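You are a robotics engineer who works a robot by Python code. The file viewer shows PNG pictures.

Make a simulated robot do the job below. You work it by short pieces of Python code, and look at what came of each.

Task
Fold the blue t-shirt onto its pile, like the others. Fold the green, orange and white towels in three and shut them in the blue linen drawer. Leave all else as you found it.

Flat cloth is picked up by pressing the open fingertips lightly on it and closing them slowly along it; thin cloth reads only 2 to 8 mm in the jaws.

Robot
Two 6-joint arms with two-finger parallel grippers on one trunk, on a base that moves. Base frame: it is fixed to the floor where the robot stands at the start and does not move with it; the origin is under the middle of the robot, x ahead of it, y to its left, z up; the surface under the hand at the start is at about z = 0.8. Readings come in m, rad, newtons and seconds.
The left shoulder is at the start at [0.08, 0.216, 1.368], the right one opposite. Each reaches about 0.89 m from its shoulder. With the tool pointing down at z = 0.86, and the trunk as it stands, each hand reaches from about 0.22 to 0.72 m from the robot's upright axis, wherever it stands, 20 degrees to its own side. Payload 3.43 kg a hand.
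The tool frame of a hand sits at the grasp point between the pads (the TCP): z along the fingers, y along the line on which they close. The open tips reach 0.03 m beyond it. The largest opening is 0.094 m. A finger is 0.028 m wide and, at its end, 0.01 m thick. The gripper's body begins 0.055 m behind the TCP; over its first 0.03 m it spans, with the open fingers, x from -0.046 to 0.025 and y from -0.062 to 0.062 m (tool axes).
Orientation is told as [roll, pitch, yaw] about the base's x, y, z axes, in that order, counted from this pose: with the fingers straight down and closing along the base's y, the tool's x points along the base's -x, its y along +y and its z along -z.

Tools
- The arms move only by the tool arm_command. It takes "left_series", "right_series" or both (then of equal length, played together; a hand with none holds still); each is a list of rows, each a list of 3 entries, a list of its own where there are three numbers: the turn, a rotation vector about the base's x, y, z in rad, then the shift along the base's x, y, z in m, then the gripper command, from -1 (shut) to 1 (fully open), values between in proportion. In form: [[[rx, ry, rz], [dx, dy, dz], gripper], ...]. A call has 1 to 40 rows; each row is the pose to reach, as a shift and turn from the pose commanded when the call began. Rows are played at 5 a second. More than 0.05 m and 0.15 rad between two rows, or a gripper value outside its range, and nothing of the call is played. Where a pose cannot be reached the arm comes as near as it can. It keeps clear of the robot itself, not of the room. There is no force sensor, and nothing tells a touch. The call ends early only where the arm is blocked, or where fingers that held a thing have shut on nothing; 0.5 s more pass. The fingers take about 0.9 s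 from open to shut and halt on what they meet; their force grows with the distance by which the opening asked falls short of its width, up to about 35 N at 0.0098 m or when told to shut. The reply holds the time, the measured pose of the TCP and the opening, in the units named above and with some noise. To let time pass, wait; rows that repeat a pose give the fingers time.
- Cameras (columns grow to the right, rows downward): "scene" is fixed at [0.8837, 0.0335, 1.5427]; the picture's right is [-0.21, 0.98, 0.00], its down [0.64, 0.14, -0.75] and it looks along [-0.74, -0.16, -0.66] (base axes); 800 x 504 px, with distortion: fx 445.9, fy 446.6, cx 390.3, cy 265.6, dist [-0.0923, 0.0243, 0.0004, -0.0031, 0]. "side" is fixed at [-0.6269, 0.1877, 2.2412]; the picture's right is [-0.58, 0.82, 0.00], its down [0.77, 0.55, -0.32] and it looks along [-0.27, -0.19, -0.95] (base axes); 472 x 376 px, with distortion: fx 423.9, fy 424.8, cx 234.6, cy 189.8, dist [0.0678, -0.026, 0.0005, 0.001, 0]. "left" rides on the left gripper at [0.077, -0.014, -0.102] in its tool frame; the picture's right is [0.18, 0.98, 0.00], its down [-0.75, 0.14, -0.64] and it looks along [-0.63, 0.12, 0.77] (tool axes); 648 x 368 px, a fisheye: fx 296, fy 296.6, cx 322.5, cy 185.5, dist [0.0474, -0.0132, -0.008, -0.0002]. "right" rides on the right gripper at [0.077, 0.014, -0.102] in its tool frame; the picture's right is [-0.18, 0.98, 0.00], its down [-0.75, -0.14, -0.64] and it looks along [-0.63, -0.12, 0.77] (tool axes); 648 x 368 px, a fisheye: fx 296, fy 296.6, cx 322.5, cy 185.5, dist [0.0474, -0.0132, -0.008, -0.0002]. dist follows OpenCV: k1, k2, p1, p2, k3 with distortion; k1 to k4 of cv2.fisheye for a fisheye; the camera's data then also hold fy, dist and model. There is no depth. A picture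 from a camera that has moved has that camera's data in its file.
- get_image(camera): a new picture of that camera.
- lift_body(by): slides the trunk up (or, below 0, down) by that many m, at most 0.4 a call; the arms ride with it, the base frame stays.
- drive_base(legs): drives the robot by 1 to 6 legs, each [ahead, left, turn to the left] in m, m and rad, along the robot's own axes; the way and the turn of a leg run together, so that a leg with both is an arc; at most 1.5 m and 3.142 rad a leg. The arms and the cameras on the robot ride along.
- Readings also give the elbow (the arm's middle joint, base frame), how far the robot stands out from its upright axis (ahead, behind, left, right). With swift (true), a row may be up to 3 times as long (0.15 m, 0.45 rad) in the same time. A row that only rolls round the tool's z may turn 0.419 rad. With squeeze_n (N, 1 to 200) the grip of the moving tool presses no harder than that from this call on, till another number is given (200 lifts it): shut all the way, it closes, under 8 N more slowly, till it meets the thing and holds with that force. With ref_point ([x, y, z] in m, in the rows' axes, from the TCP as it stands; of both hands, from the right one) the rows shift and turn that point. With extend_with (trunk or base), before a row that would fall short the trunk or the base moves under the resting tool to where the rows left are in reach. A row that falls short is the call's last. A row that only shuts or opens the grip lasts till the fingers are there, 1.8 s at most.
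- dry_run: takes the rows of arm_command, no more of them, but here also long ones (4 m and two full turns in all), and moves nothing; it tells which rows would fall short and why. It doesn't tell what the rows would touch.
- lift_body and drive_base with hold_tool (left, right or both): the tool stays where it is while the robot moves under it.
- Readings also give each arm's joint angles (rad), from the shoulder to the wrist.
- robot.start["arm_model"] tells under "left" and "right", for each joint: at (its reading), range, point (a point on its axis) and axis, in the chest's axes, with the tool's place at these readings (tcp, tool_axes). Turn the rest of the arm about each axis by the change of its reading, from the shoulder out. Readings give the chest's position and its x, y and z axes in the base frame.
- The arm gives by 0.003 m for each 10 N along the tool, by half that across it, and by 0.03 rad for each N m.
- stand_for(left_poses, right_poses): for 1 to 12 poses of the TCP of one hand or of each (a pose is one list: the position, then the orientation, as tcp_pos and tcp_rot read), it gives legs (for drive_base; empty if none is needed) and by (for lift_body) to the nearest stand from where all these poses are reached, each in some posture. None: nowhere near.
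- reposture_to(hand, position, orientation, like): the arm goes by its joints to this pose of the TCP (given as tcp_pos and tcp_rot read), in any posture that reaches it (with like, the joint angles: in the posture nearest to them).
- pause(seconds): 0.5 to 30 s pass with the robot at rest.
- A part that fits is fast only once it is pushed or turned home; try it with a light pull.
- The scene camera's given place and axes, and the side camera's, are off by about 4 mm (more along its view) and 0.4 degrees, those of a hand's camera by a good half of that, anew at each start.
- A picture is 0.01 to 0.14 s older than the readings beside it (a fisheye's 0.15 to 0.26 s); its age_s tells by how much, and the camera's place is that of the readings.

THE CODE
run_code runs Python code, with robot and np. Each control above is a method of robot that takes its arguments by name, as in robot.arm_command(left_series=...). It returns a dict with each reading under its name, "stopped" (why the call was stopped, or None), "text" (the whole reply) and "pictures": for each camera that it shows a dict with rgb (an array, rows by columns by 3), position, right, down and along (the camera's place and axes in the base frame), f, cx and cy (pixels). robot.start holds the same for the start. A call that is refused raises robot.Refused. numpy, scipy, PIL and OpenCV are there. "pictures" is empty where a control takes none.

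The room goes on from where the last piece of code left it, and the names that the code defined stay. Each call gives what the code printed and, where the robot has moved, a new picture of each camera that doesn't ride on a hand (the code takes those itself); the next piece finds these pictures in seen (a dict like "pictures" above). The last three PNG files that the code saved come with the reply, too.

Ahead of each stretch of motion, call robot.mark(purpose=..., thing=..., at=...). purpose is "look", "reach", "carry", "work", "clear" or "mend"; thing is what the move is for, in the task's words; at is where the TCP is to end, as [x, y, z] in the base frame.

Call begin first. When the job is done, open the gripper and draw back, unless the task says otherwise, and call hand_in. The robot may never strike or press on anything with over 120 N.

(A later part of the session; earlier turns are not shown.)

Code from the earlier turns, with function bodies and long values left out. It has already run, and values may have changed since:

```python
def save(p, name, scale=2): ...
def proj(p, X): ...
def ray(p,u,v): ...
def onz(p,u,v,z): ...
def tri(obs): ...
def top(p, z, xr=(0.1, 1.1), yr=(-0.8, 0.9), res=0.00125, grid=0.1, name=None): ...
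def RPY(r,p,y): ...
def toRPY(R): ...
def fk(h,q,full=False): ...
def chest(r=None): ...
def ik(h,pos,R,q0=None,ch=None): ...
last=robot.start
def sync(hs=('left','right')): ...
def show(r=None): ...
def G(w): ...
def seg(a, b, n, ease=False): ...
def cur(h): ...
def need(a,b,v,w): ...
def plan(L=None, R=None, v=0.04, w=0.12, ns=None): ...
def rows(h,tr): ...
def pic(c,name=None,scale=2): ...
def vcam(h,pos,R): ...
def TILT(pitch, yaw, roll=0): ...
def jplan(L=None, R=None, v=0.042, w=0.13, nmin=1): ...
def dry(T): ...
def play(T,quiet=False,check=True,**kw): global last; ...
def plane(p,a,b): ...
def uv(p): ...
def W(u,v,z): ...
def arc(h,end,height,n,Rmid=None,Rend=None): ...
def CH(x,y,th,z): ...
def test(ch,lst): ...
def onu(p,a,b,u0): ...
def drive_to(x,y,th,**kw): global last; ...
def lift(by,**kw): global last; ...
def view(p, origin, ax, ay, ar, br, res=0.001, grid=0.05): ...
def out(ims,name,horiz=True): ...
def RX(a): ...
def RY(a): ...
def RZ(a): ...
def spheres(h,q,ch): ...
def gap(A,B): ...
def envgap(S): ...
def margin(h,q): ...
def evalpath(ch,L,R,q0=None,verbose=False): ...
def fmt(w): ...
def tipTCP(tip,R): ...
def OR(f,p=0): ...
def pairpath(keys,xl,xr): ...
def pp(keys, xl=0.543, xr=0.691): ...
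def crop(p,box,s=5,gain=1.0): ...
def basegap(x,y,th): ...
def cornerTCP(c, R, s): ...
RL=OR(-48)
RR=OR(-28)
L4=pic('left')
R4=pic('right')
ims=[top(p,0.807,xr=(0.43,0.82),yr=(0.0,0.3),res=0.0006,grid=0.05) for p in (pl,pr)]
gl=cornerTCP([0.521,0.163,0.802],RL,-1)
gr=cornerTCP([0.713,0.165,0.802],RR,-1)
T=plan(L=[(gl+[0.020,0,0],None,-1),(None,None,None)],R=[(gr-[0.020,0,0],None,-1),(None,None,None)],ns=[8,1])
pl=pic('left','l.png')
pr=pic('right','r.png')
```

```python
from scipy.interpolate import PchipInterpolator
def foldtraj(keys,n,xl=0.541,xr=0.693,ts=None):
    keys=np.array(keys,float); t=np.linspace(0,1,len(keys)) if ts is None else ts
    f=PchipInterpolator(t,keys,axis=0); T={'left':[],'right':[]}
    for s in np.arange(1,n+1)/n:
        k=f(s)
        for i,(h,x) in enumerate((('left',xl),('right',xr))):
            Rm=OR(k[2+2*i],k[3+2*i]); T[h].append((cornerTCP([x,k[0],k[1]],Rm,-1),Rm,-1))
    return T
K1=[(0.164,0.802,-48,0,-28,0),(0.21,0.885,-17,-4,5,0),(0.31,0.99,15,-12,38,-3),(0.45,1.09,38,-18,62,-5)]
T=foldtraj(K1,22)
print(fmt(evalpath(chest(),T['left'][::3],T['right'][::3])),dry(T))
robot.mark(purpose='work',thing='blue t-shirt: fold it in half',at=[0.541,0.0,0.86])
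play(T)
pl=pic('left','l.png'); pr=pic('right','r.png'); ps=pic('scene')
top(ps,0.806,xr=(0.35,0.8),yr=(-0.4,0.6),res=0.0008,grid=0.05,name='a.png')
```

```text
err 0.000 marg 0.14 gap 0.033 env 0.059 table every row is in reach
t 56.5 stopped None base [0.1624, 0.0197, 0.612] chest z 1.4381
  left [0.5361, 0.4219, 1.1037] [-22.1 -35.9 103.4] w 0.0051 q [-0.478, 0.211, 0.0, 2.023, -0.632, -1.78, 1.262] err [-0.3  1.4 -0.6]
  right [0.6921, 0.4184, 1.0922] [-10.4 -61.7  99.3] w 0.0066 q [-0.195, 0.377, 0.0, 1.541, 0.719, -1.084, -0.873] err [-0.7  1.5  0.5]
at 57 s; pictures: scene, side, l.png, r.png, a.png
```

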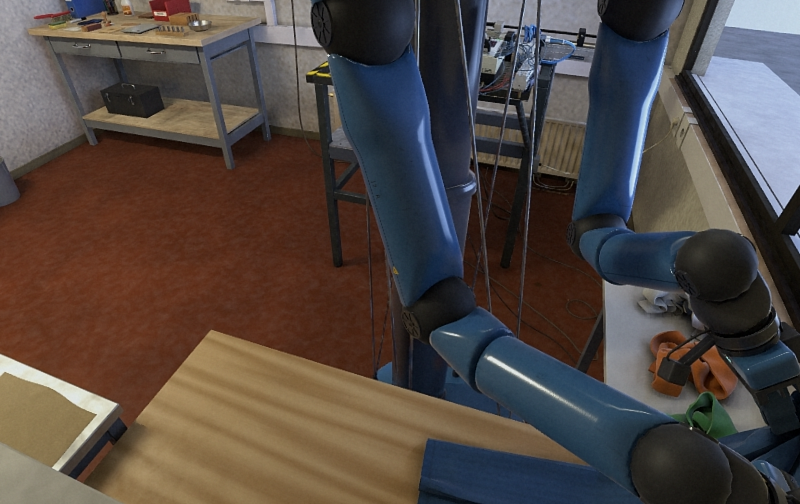

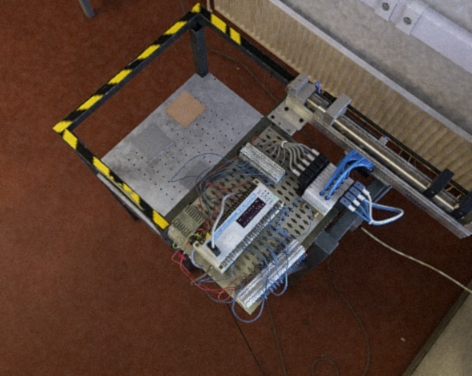

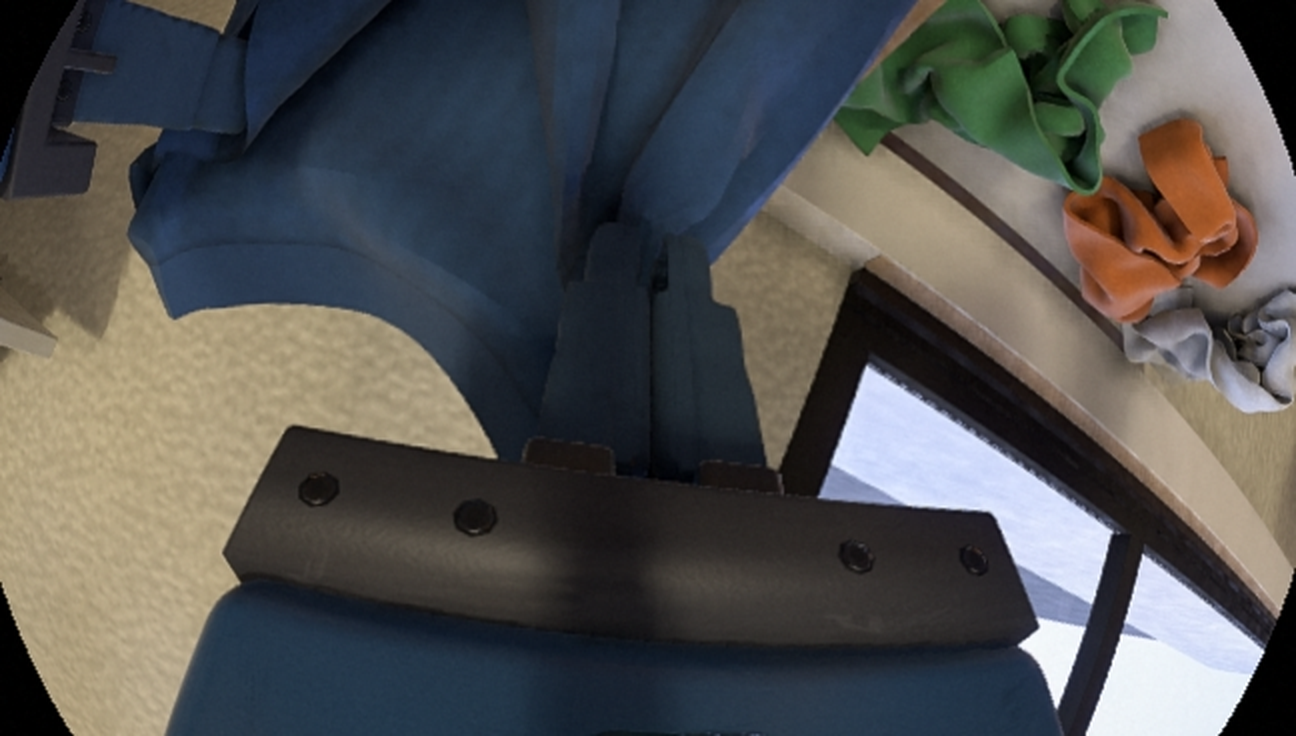

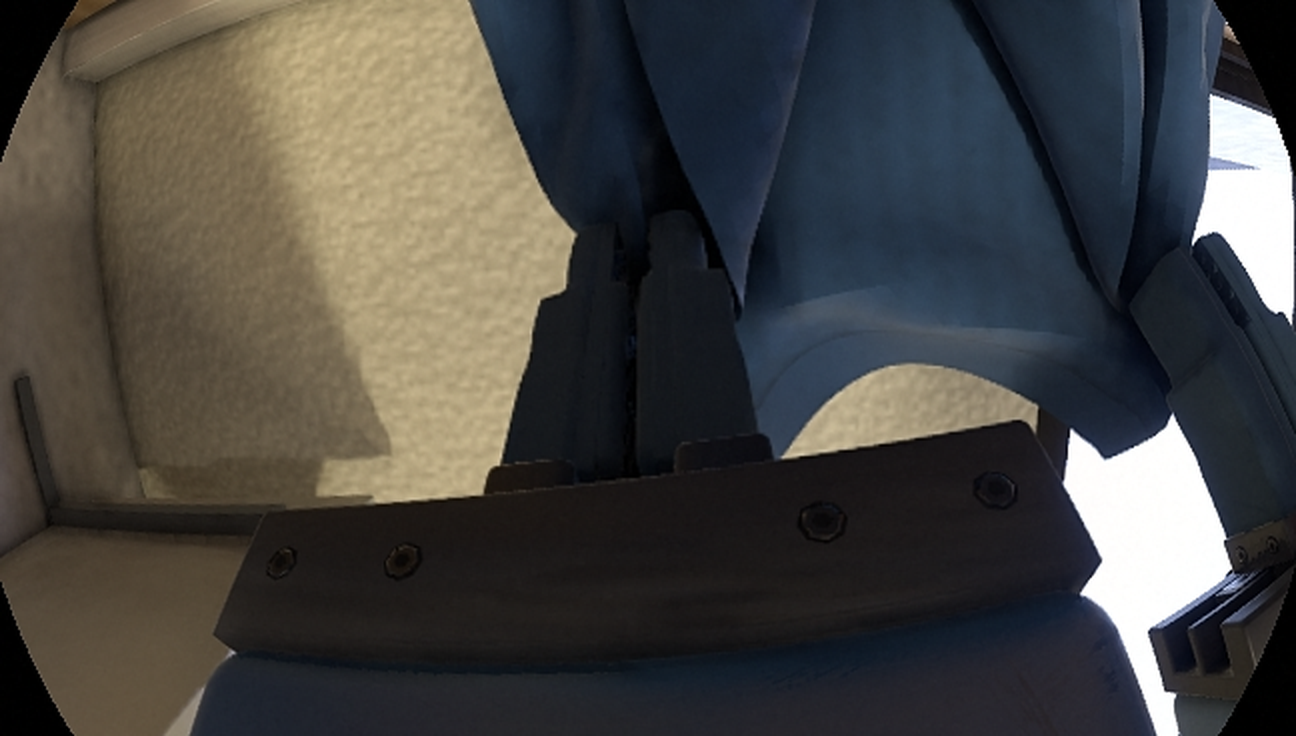

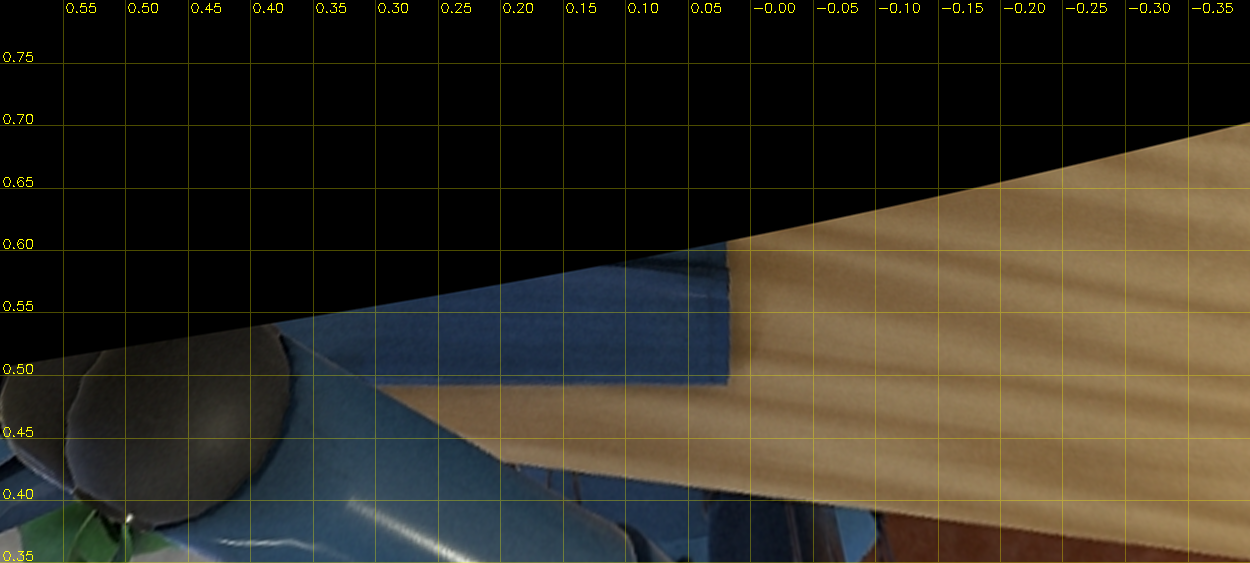

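```python
L5=pl
bx,by,bt=last['robot x, y, heading']
print(basegap(bx-0.005,by-0.18,bt))
def foldpath(keys,xl=0.541,xr=0.693): return [[(cornerTCP([x,k[0],k[1]],OR(k[2+2*i],k[3+2*i]),-1),OR(k[2+2*i],k[3+2*i])) for k in keys] for i,x in enumerate((xl,xr))]
for fl,fr in [(50,70),(56,72),(60,72)]:
    K2=[(0.27,1.09,38,-18,62,-5),(0.17,1.02,fl-4,-12,fr,-3),(0.072,0.865,fl,0,fr,0)]
    print(fl,fr,fmt(evalpath(CH(bx-0.005,by-0.18,bt,1.438),*foldpath(K2))))
drive_to(bx-0.005,by-0.18,bt)
pl=pic('left','l.png'); pr=pic('right','r.png')
```

```text
{'leg': 0.052, 'cart': 0.223, 'cable': 0.032}
50 70 err 0.000 marg 0.21 gap 0.001 env 0.001 table
56 72 err 0.000 marg 0.22 gap -0.009 env -0.004 table
60 72 err 0.000 marg 0.23 gap -0.013 env -0.004 table
t 59.7 stopped None base [0.1589, -0.1581, 0.61] chest z 1.4381
  left [0.5303, 0.2402, 1.1044] [-22.6 -35.9 103.6] w 0.0051 q [-0.478, 0.208, 0.0, 2.028, -0.632, -1.777, 1.265] err [0. 0. 0.]
  right [0.6873, 0.2368, 1.0926] [-10.5 -61.5  99.3] w 0.0066 q [-0.194, 0.377, 0.0, 1.543, 0.716, -1.089, -0.871] err [0. 0. 0.]
at 60 s; pictures: scene, side, l.png, r.png
```

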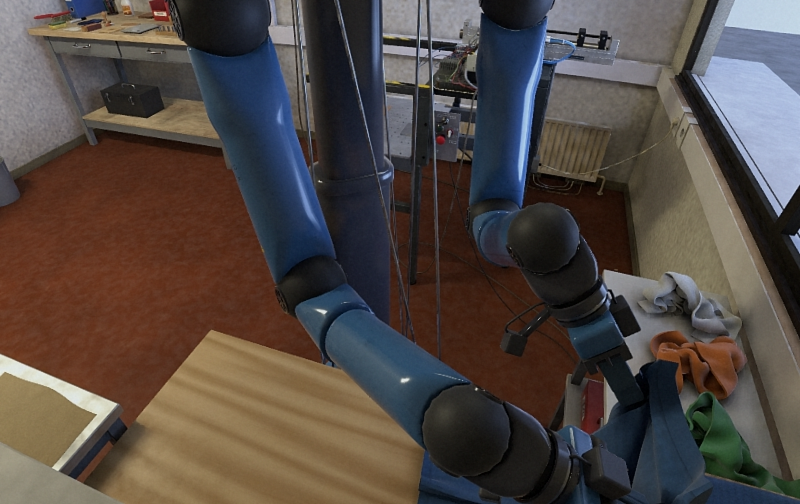

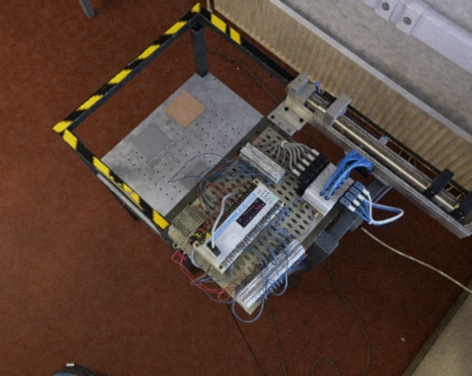

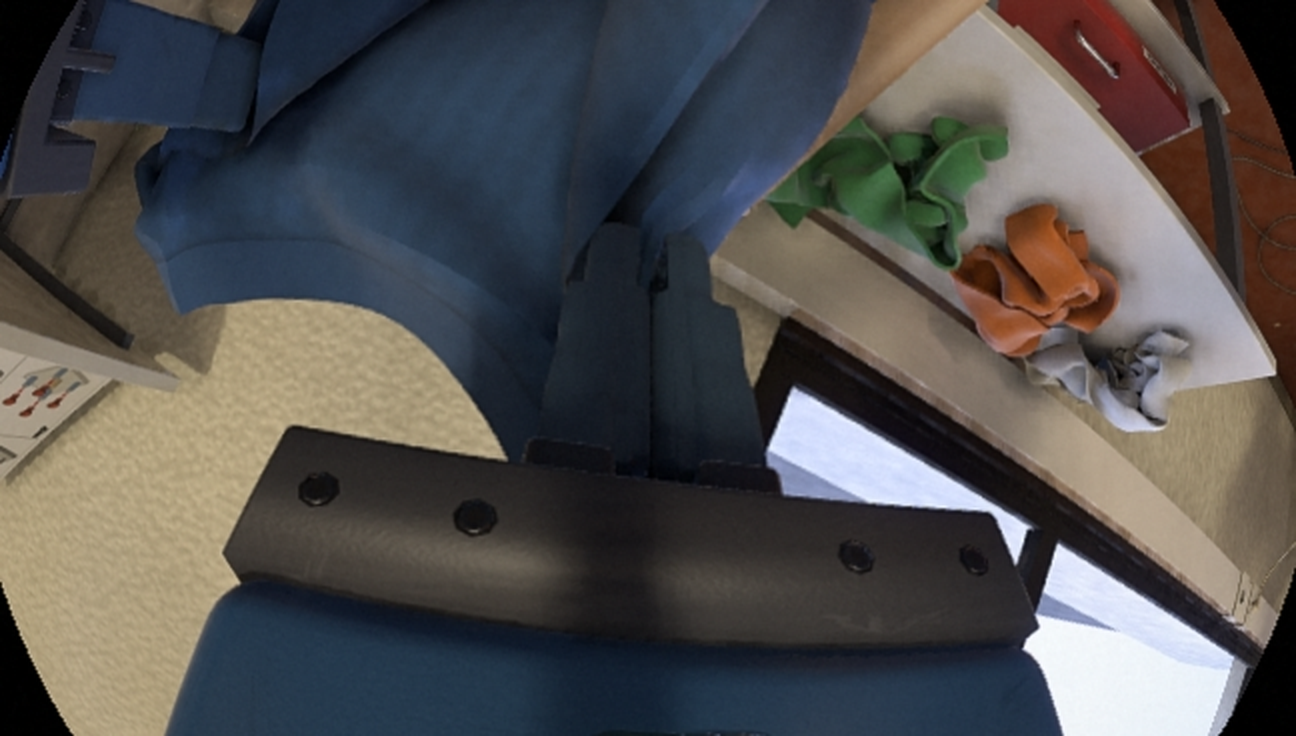

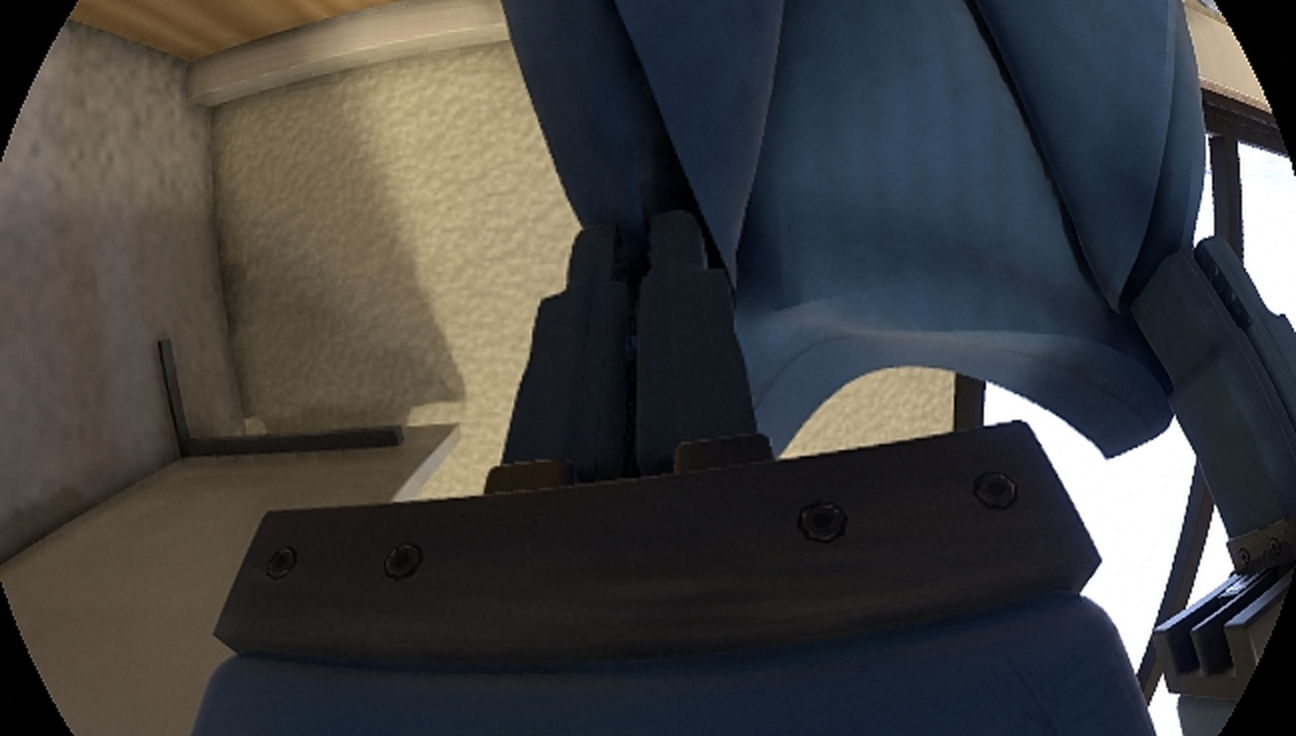

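```python
ps=pic('scene'); L6=pl
out(crop(ps,(480,280,760,504),4,1.5),'a.png')
for h in ('left','right'):
    Rm=RPY(*last[h+'_tcp_rot']); c=np.array(last[h+'_tcp_pos'])+Rm@np.array([-0.014,0,0.03]); print(h,c,proj(ps,c))
def onx(p,a,b,x0):
    d=ray(p,a,b); o=np.asarray(p['position']); return o+d*(x0-o[0])/d[0]
print('near tip',onx(pr,1107/2,457/2,0.54),proj(ps,onx(pr,1107/2,457/2,0.54)),'far tip',onx(pl,181/2,312/2,0.683))
print('dip',onx(pr,900/2,368/2,0.625),onx(pl,380/2,320/2,0.60))
```

```text
left [0.53501082 0.26972368 1.09018168] [640.77031865 389.89902068]
right [0.68742245 0.26985753 1.09081539] [669.7208547  521.22611421]
near tip [0.54       0.27058441 1.14219233] [659.75865746 367.30045226] far tip [0.683      0.30291046 1.14902083]
dip [0.625      0.25067292 1.10314012] [0.6        0.27812933 1.12081108]
at 63 s; pictures: a.png
```

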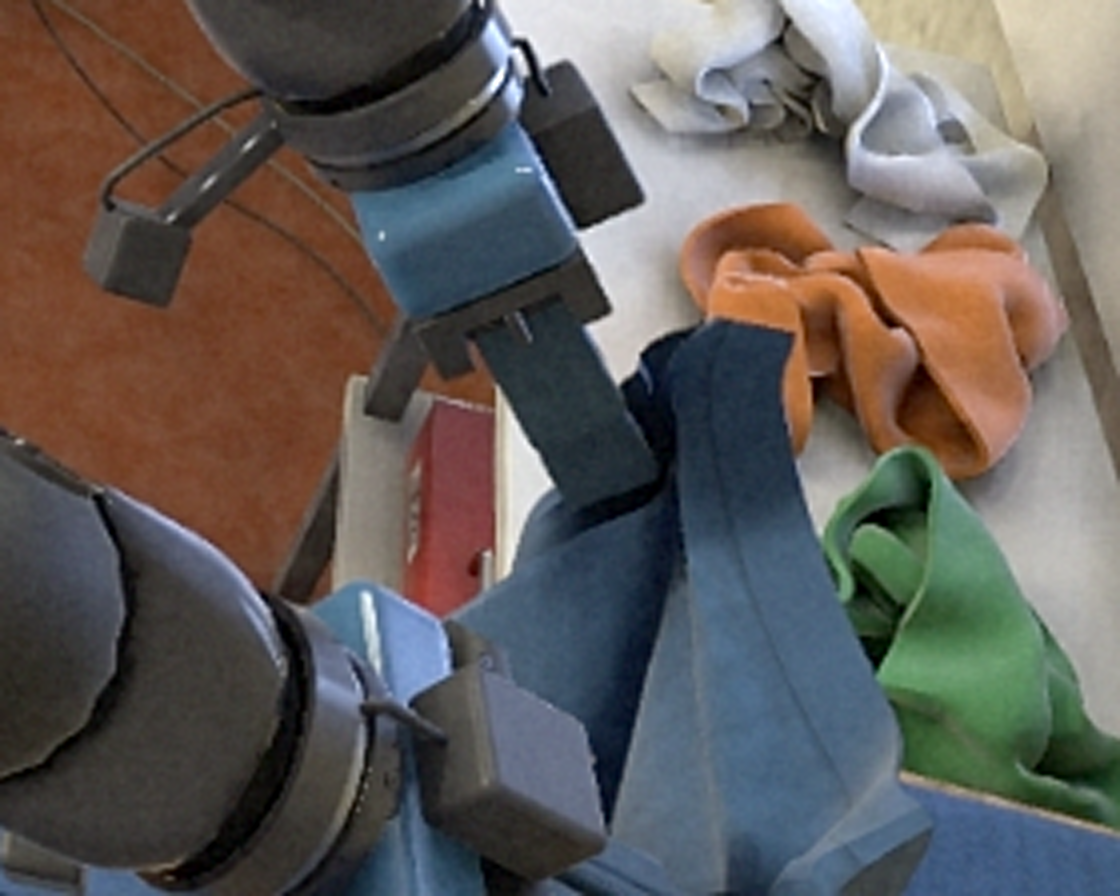

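```python
K2=[(0.27,1.09,38,-18,62,-5),(0.235,1.05,70,-8,86,-2),(0.19,1.0,98,0,108,0)]
T=foldtraj(K2,12,xl=0.539,xr=0.691)
print(fmt(evalpath(chest(),T['left'][1::2],T['right'][1::2])),dry(T))
```

```text
err 0.000 marg 0.17 gap -0.001 env 0.047 table every row is in reach
at 63 s; pictures: scene, side
```

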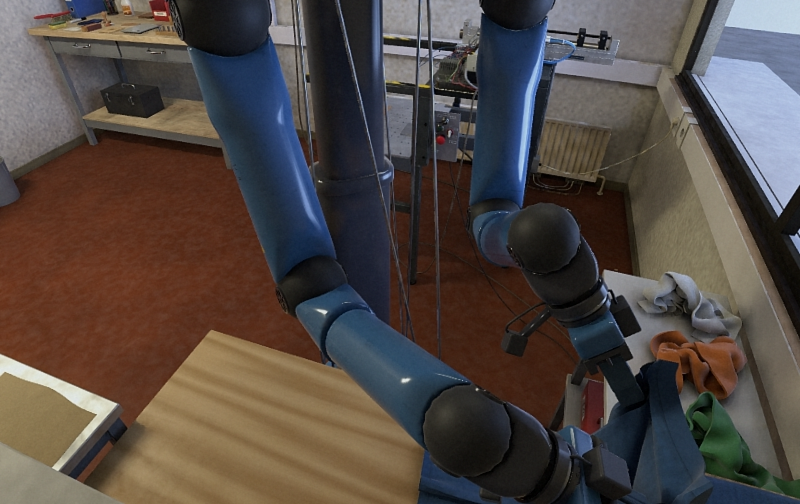

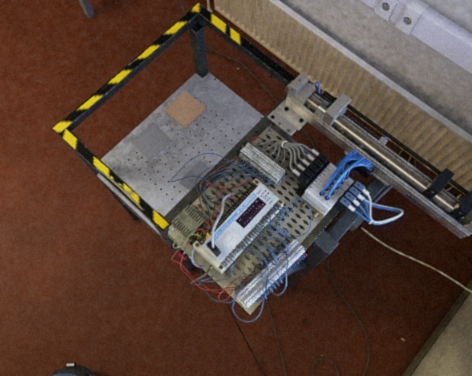

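```python
K2=[(0.27,1.09,38,-18,62,-5),(0.245,1.055,68,-8,86,-2),(0.215,1.015,96,0,108,0)]
T=foldtraj(K2,12,xl=0.539,xr=0.691)
print(fmt(evalpath(chest(),T['left'][1::2],T['right'][1::2])))
play(T)
pl=pic('left','l.png'); pr=pic('right','r.png'); ps=pic('scene')
out(crop(ps,(400,280,720,504),4,1.5),'a.png')
```

```text
err 0.000 marg 0.20 gap 0.002 env 0.062 table
t 65.6 stopped None base [0.159, -0.1578, 0.61] chest z 1.4381
  left [0.5387, 0.1876, 0.9978] [-177.7  -84.   -92.6] w 0.0051 q [-0.794, 0.335, 0.0, 0.929, -1.618, -1.77, 1.868] err [-0.3  1.  -0.1]
  right [0.6904, 0.192, 0.9928] [179.7 -72.2 -89.6] w 0.0066 q [-0.082, 0.478, 0.0, 0.52, 2.246, -1.22, -2.379] err [-0.6  1.2  0.4]
at 66 s; pictures: scene, side, l.png, r.png, a.png
```

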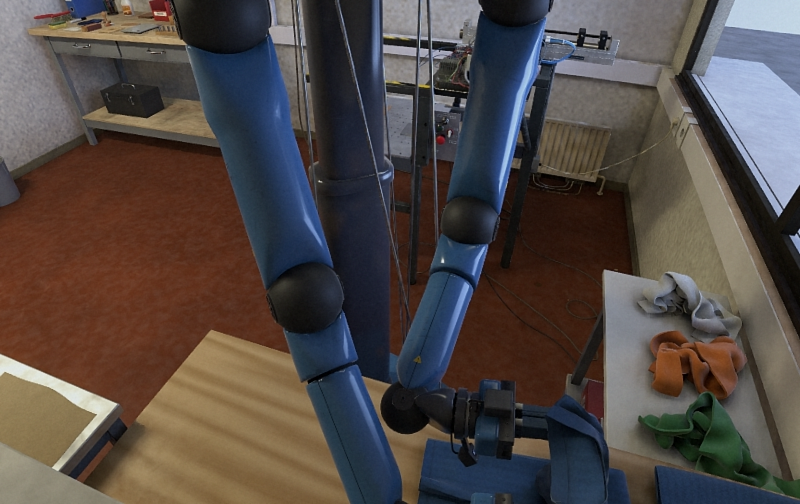

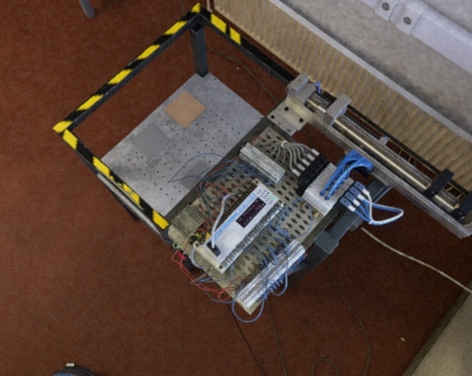

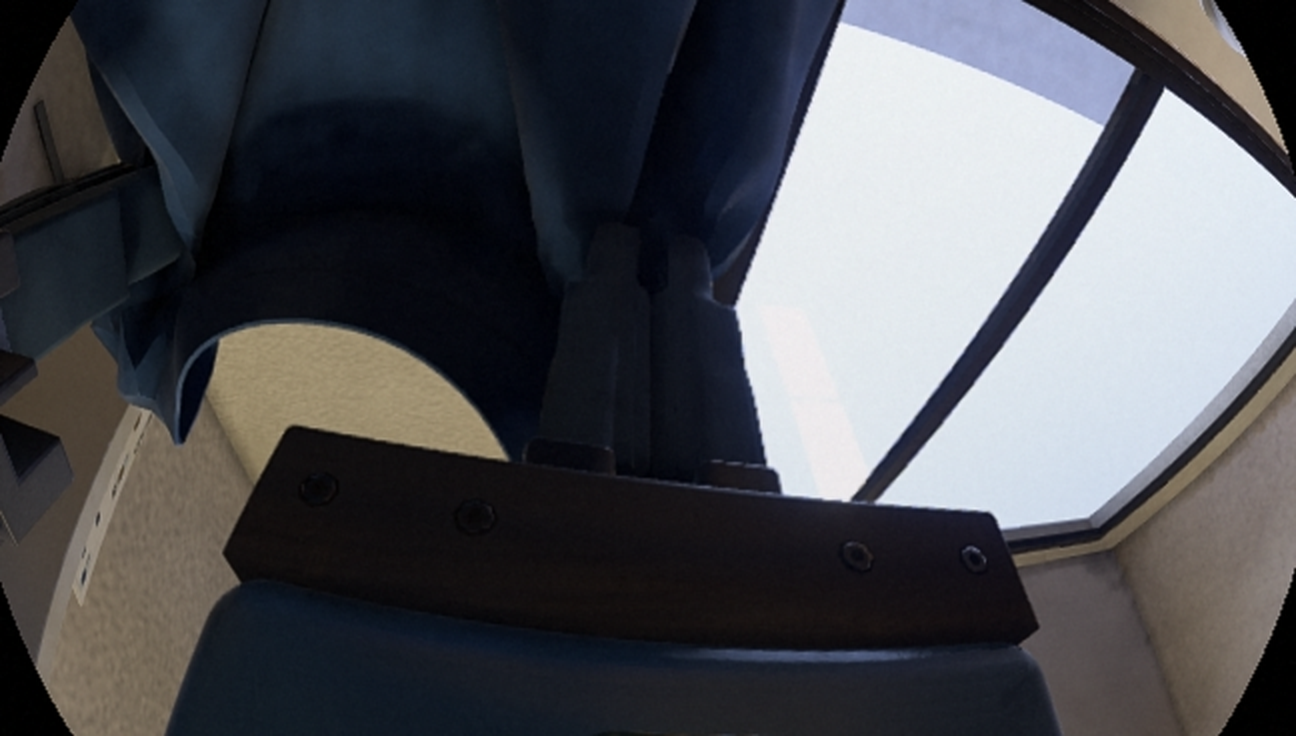

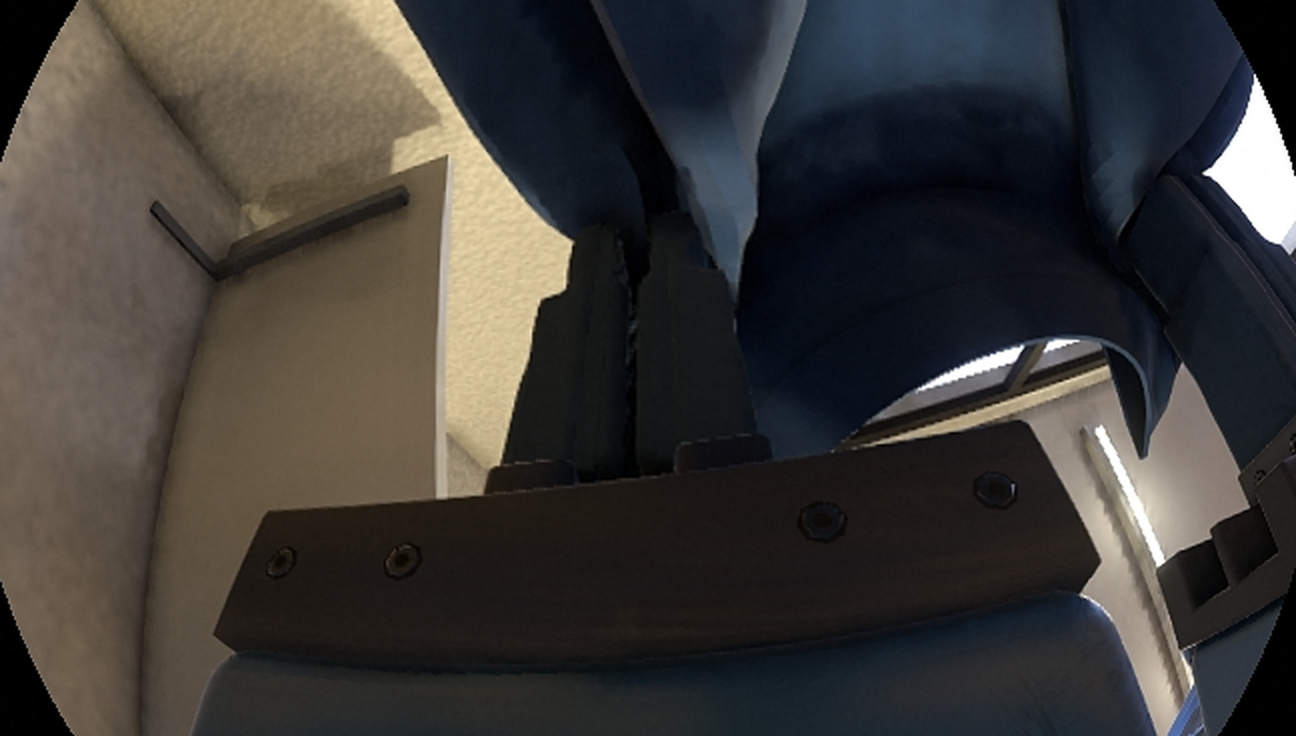

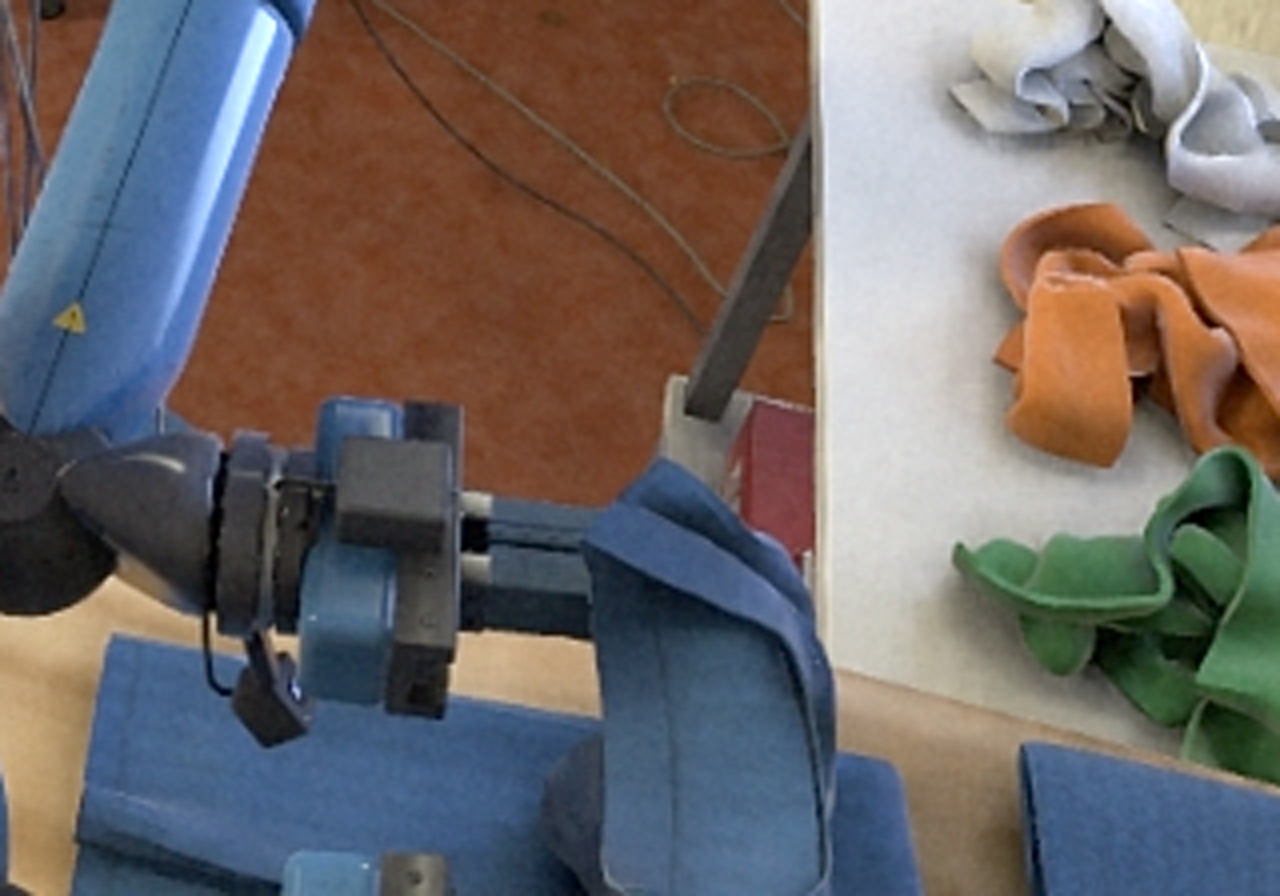

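```python
K3=[(0.215,1.015,96,0,108,0),(0.14,0.95,68,0,86,0),(0.076,0.872,50,0,67,0)]
T=foldtraj(K3,12,xl=0.541,xr=0.693)
print(fmt(evalpath(chest(),T['left'][1::2],T['right'][1::2])))
play(T)
pl=pic('left','l.png'); pr=pic('right','r.png'); ps=pic('scene')
out(crop(ps,(380,280,700,504),4,1.5),'a.png')
```

```text
err 0.000 marg 0.20 gap -0.006 env 0.017 table
t 69.0 stopped None base [0.159, -0.1579, 0.61] chest z 1.4381
  left [0.5403, 0.0449, 0.88] [ -0.3 -50.2  90.2] w 0.0051 q [-0.993, 0.391, 0.0, 0.96, -0.805, -1.707, 1.99] err [-0.7  0.9 -0.6]
  right [0.6926, 0.0433, 0.8703] [  0.2 -67.   89.9] w 0.0066 q [0.218, 0.127, 0.0, 1.133, 1.269, -1.098, -1.726] err [-0.4  0.4 -0.5]
at 69 s; pictures: scene, side, l.png, r.png, a.png
```

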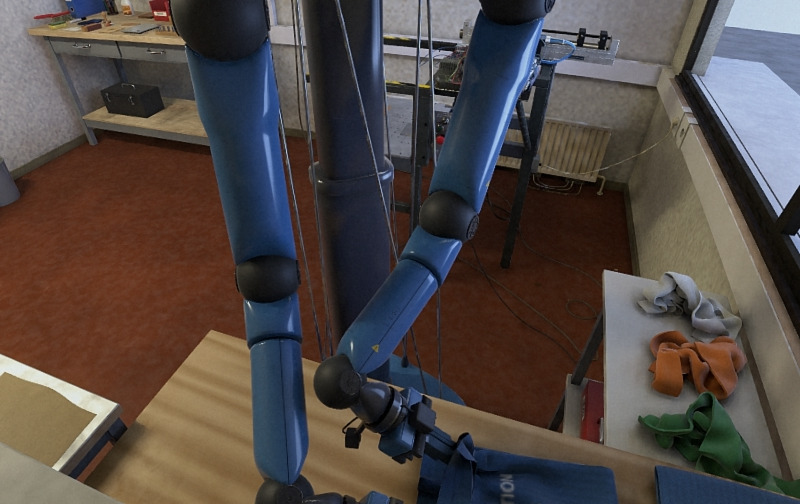

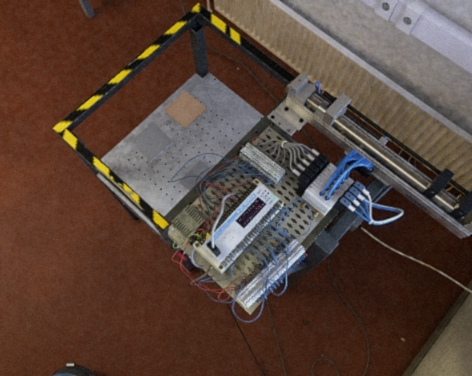

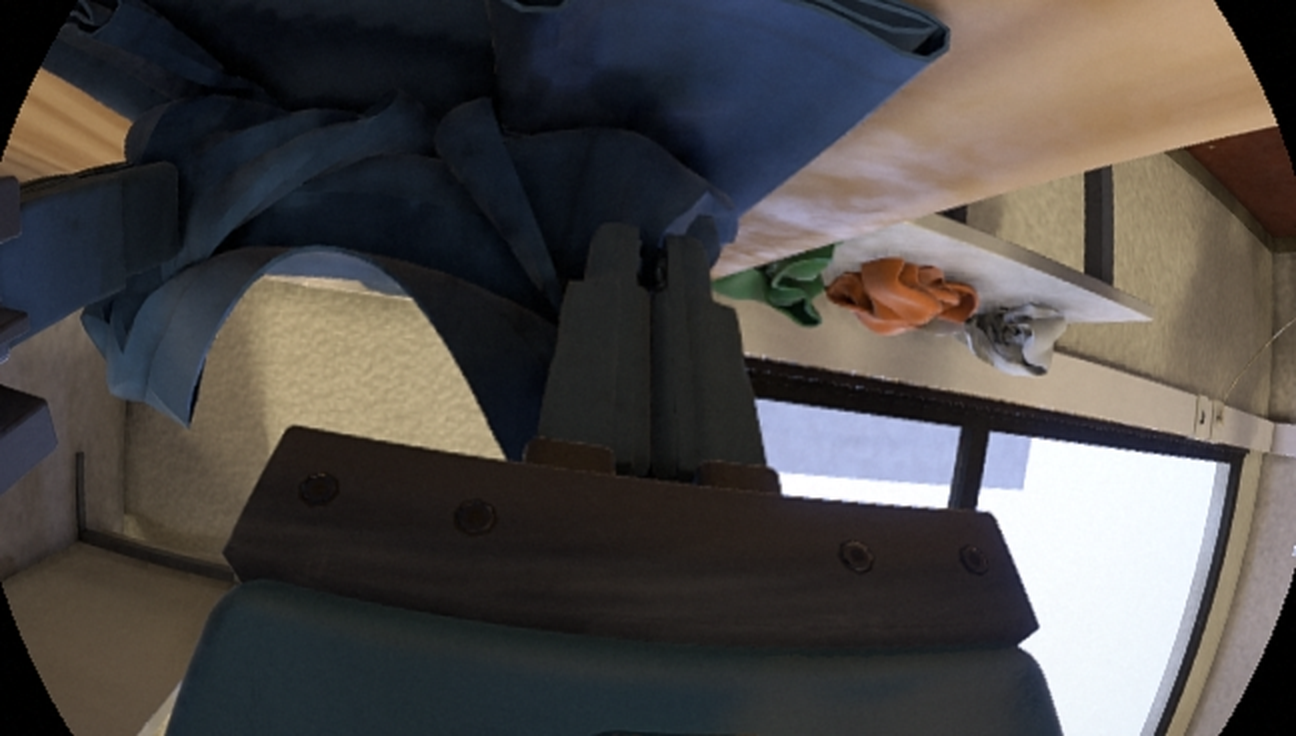

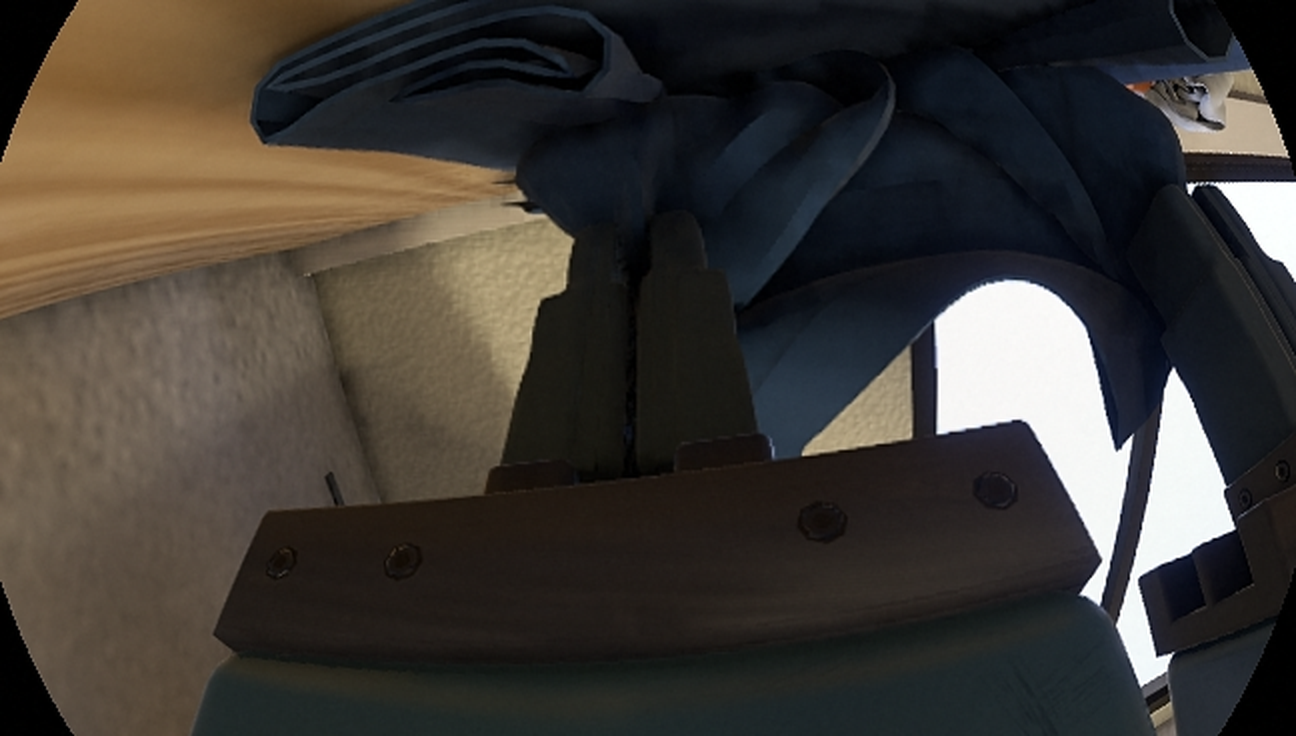

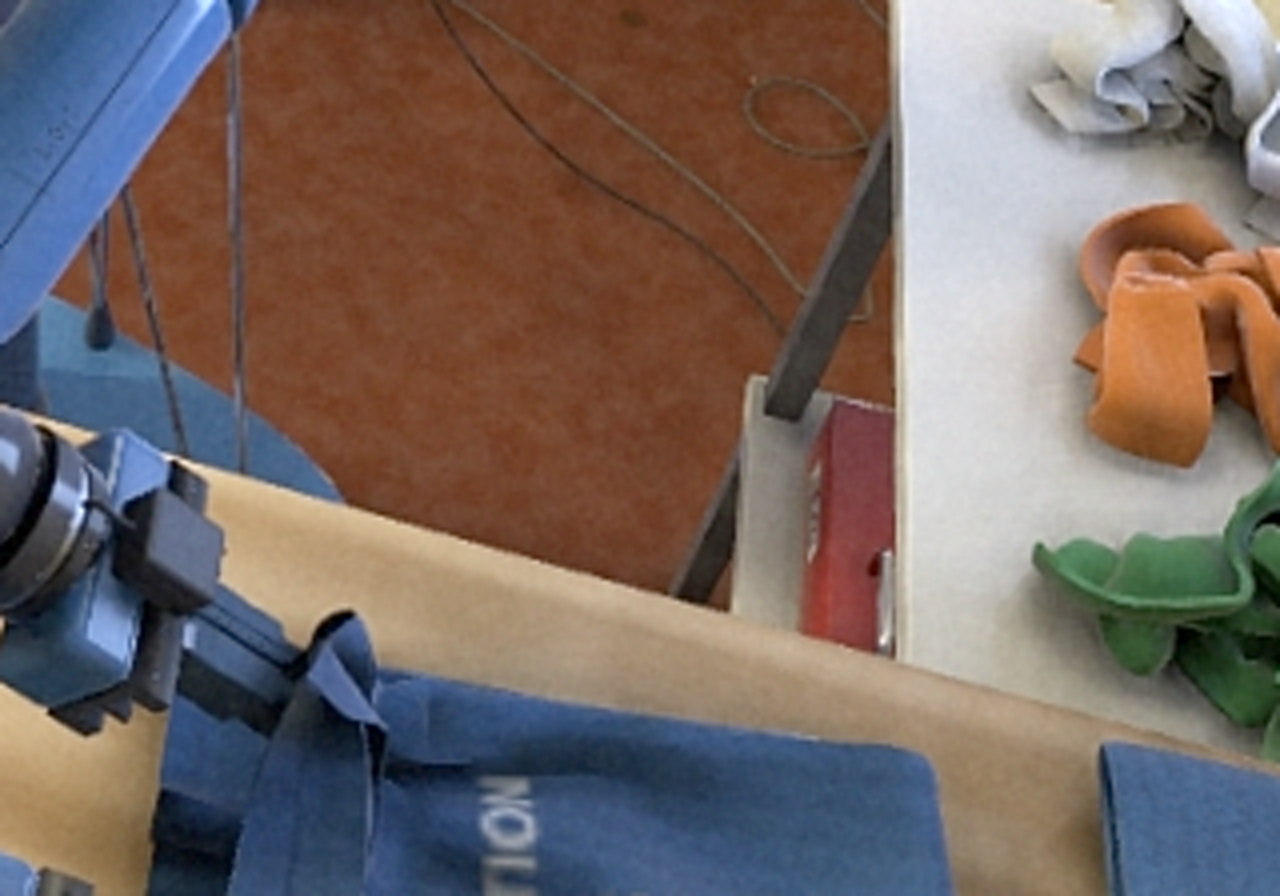

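```python
print(onz(ps,612,467,0.82),onz(ps,427,438,0.806))
def K(x,y,z,f,p,g): 
    Rm=OR(f,p); return (cornerTCP([x,y,z],Rm,-1),Rm,g)
Lw=[K(0.525,0.072,0.866,50,0,G(0.045)),K(0.52,0.02,0.858,36,0,G(0.05)),K(0.52,-0.03,0.862,20,0,G(0.05)),K(0.52,-0.02,0.97,10,-12,G(0.05))]
Rw=[K(0.709,0.072,0.868,66,0,G(0.045)),K(0.714,0.02,0.86,55,0,G(0.05)),K(0.714,-0.03,0.862,42,0,G(0.05)),K(0.70,-0.10,0.97,20,-15,G(0.05))]
T=plan(L=Lw,R=Rw,v=[0.02,0.025,0.03,0.04],ns=[4,0,0,0])
print(len(T['left']),fmt(evalpath(chest(),T['left'],T['right'])))
robot.mark(purpose='clear',thing='blue t-shirt, shoulders',at=[0.52,-0.03,1.0])
play(T)
pl=pic('left','l.png'); pr=pic('right','r.png'); ps=pic('scene')
out([top(p,0.815,xr=(0.42,0.82),yr=(-0.08,0.45),res=0.0008,grid=0.05) for p in (pl,pr)],'a.png')
```

```text
[0.49500474 0.33200575 0.82      ] [0.49300722 0.01766561 0.806     ]
14 err 0.000 marg 0.12 gap 0.001 env 0.015 table
Traceback (most recent call last):
  File "code45", line 10, in <module>
    play(T)
    ~~~~^^^
  File "code7", line 7, in play
    if 'every row is in reach' not in t: raise RuntimeError('not played: '+t)
                                         ^^^^^^^^^^^^^^^^^^^^^^^^^^^^^^^^^^^^
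RuntimeError: not played: left hand would fall short: row 2, 3, 4, 5, 6, 7, 8, 9, 10, 11, 12, 13, 14 (row 2: the arm would meet the robot's body; short by 0.006 m and 0.0 rad; another posture of the arm reaches the last pose; with extend_with the robot looks for a place from which the rows are in reach)
at 69 s; pictures: scene, side
```

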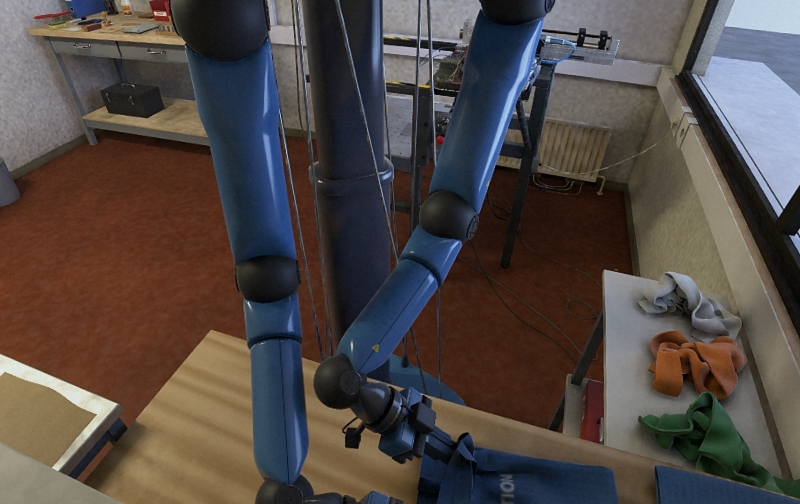

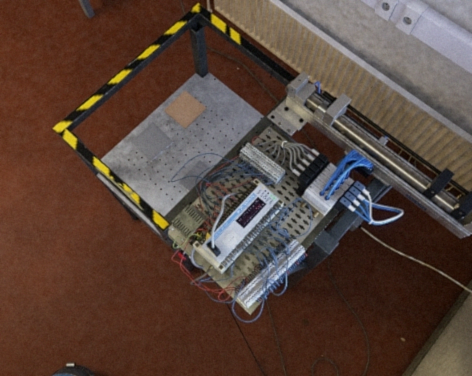

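```python
Lw=[K(0.525,0.072,0.864,45,0,G(0.045)),K(0.52,0.02,0.857,28,0,G(0.05)),K(0.52,-0.03,0.86,12,0,G(0.05)),K(0.52,-0.02,0.97,4,-12,G(0.05))]
Rw=[K(0.709,0.070,0.868,66,0,G(0.045)),K(0.714,0.02,0.86,57,0,G(0.05)),K(0.714,-0.03,0.862,46,0,G(0.05)),K(0.70,-0.10,0.97,22,-15,G(0.05))]
T=plan(L=Lw,R=Rw,v=[0.02,0.025,0.03,0.04],ns=[4,0,0,0])
print(len(T['left']),fmt(evalpath(chest(),T['left'],T['right'])))
play(T)
pl=pic('left','l.png'); pr=pic('right','r.png'); ps=pic('scene')
out([top(p,0.815,xr=(0.42,0.82),yr=(-0.08,0.45),res=0.0008,grid=0.05) for p in (pl,pr)],'a.png')
```

```text
15 err 0.000 marg 0.14 gap 0.004 env 0.015 table
t 72.9 stopped None base [0.1589, -0.1578, 0.61] chest z 1.4381
  left [0.5136, -0.0349, 0.998] [-12.1  -3.9  90.6] w 0.0511 q [-0.909, 0.143, 0.0, 1.906, -0.134, -1.864, 1.82] err [-0.4  1.2 -0.3]
  right [0.6938, -0.1238, 0.9914] [-16.3 -21.1  96.2] w 0.0484 q [0.323, -0.086, 0.0, 2.096, 0.293, -1.644, -1.258] err [-0.4  0.4 -0.4]
at 73 s; pictures: scene, side, l.png, r.png, a.png
```

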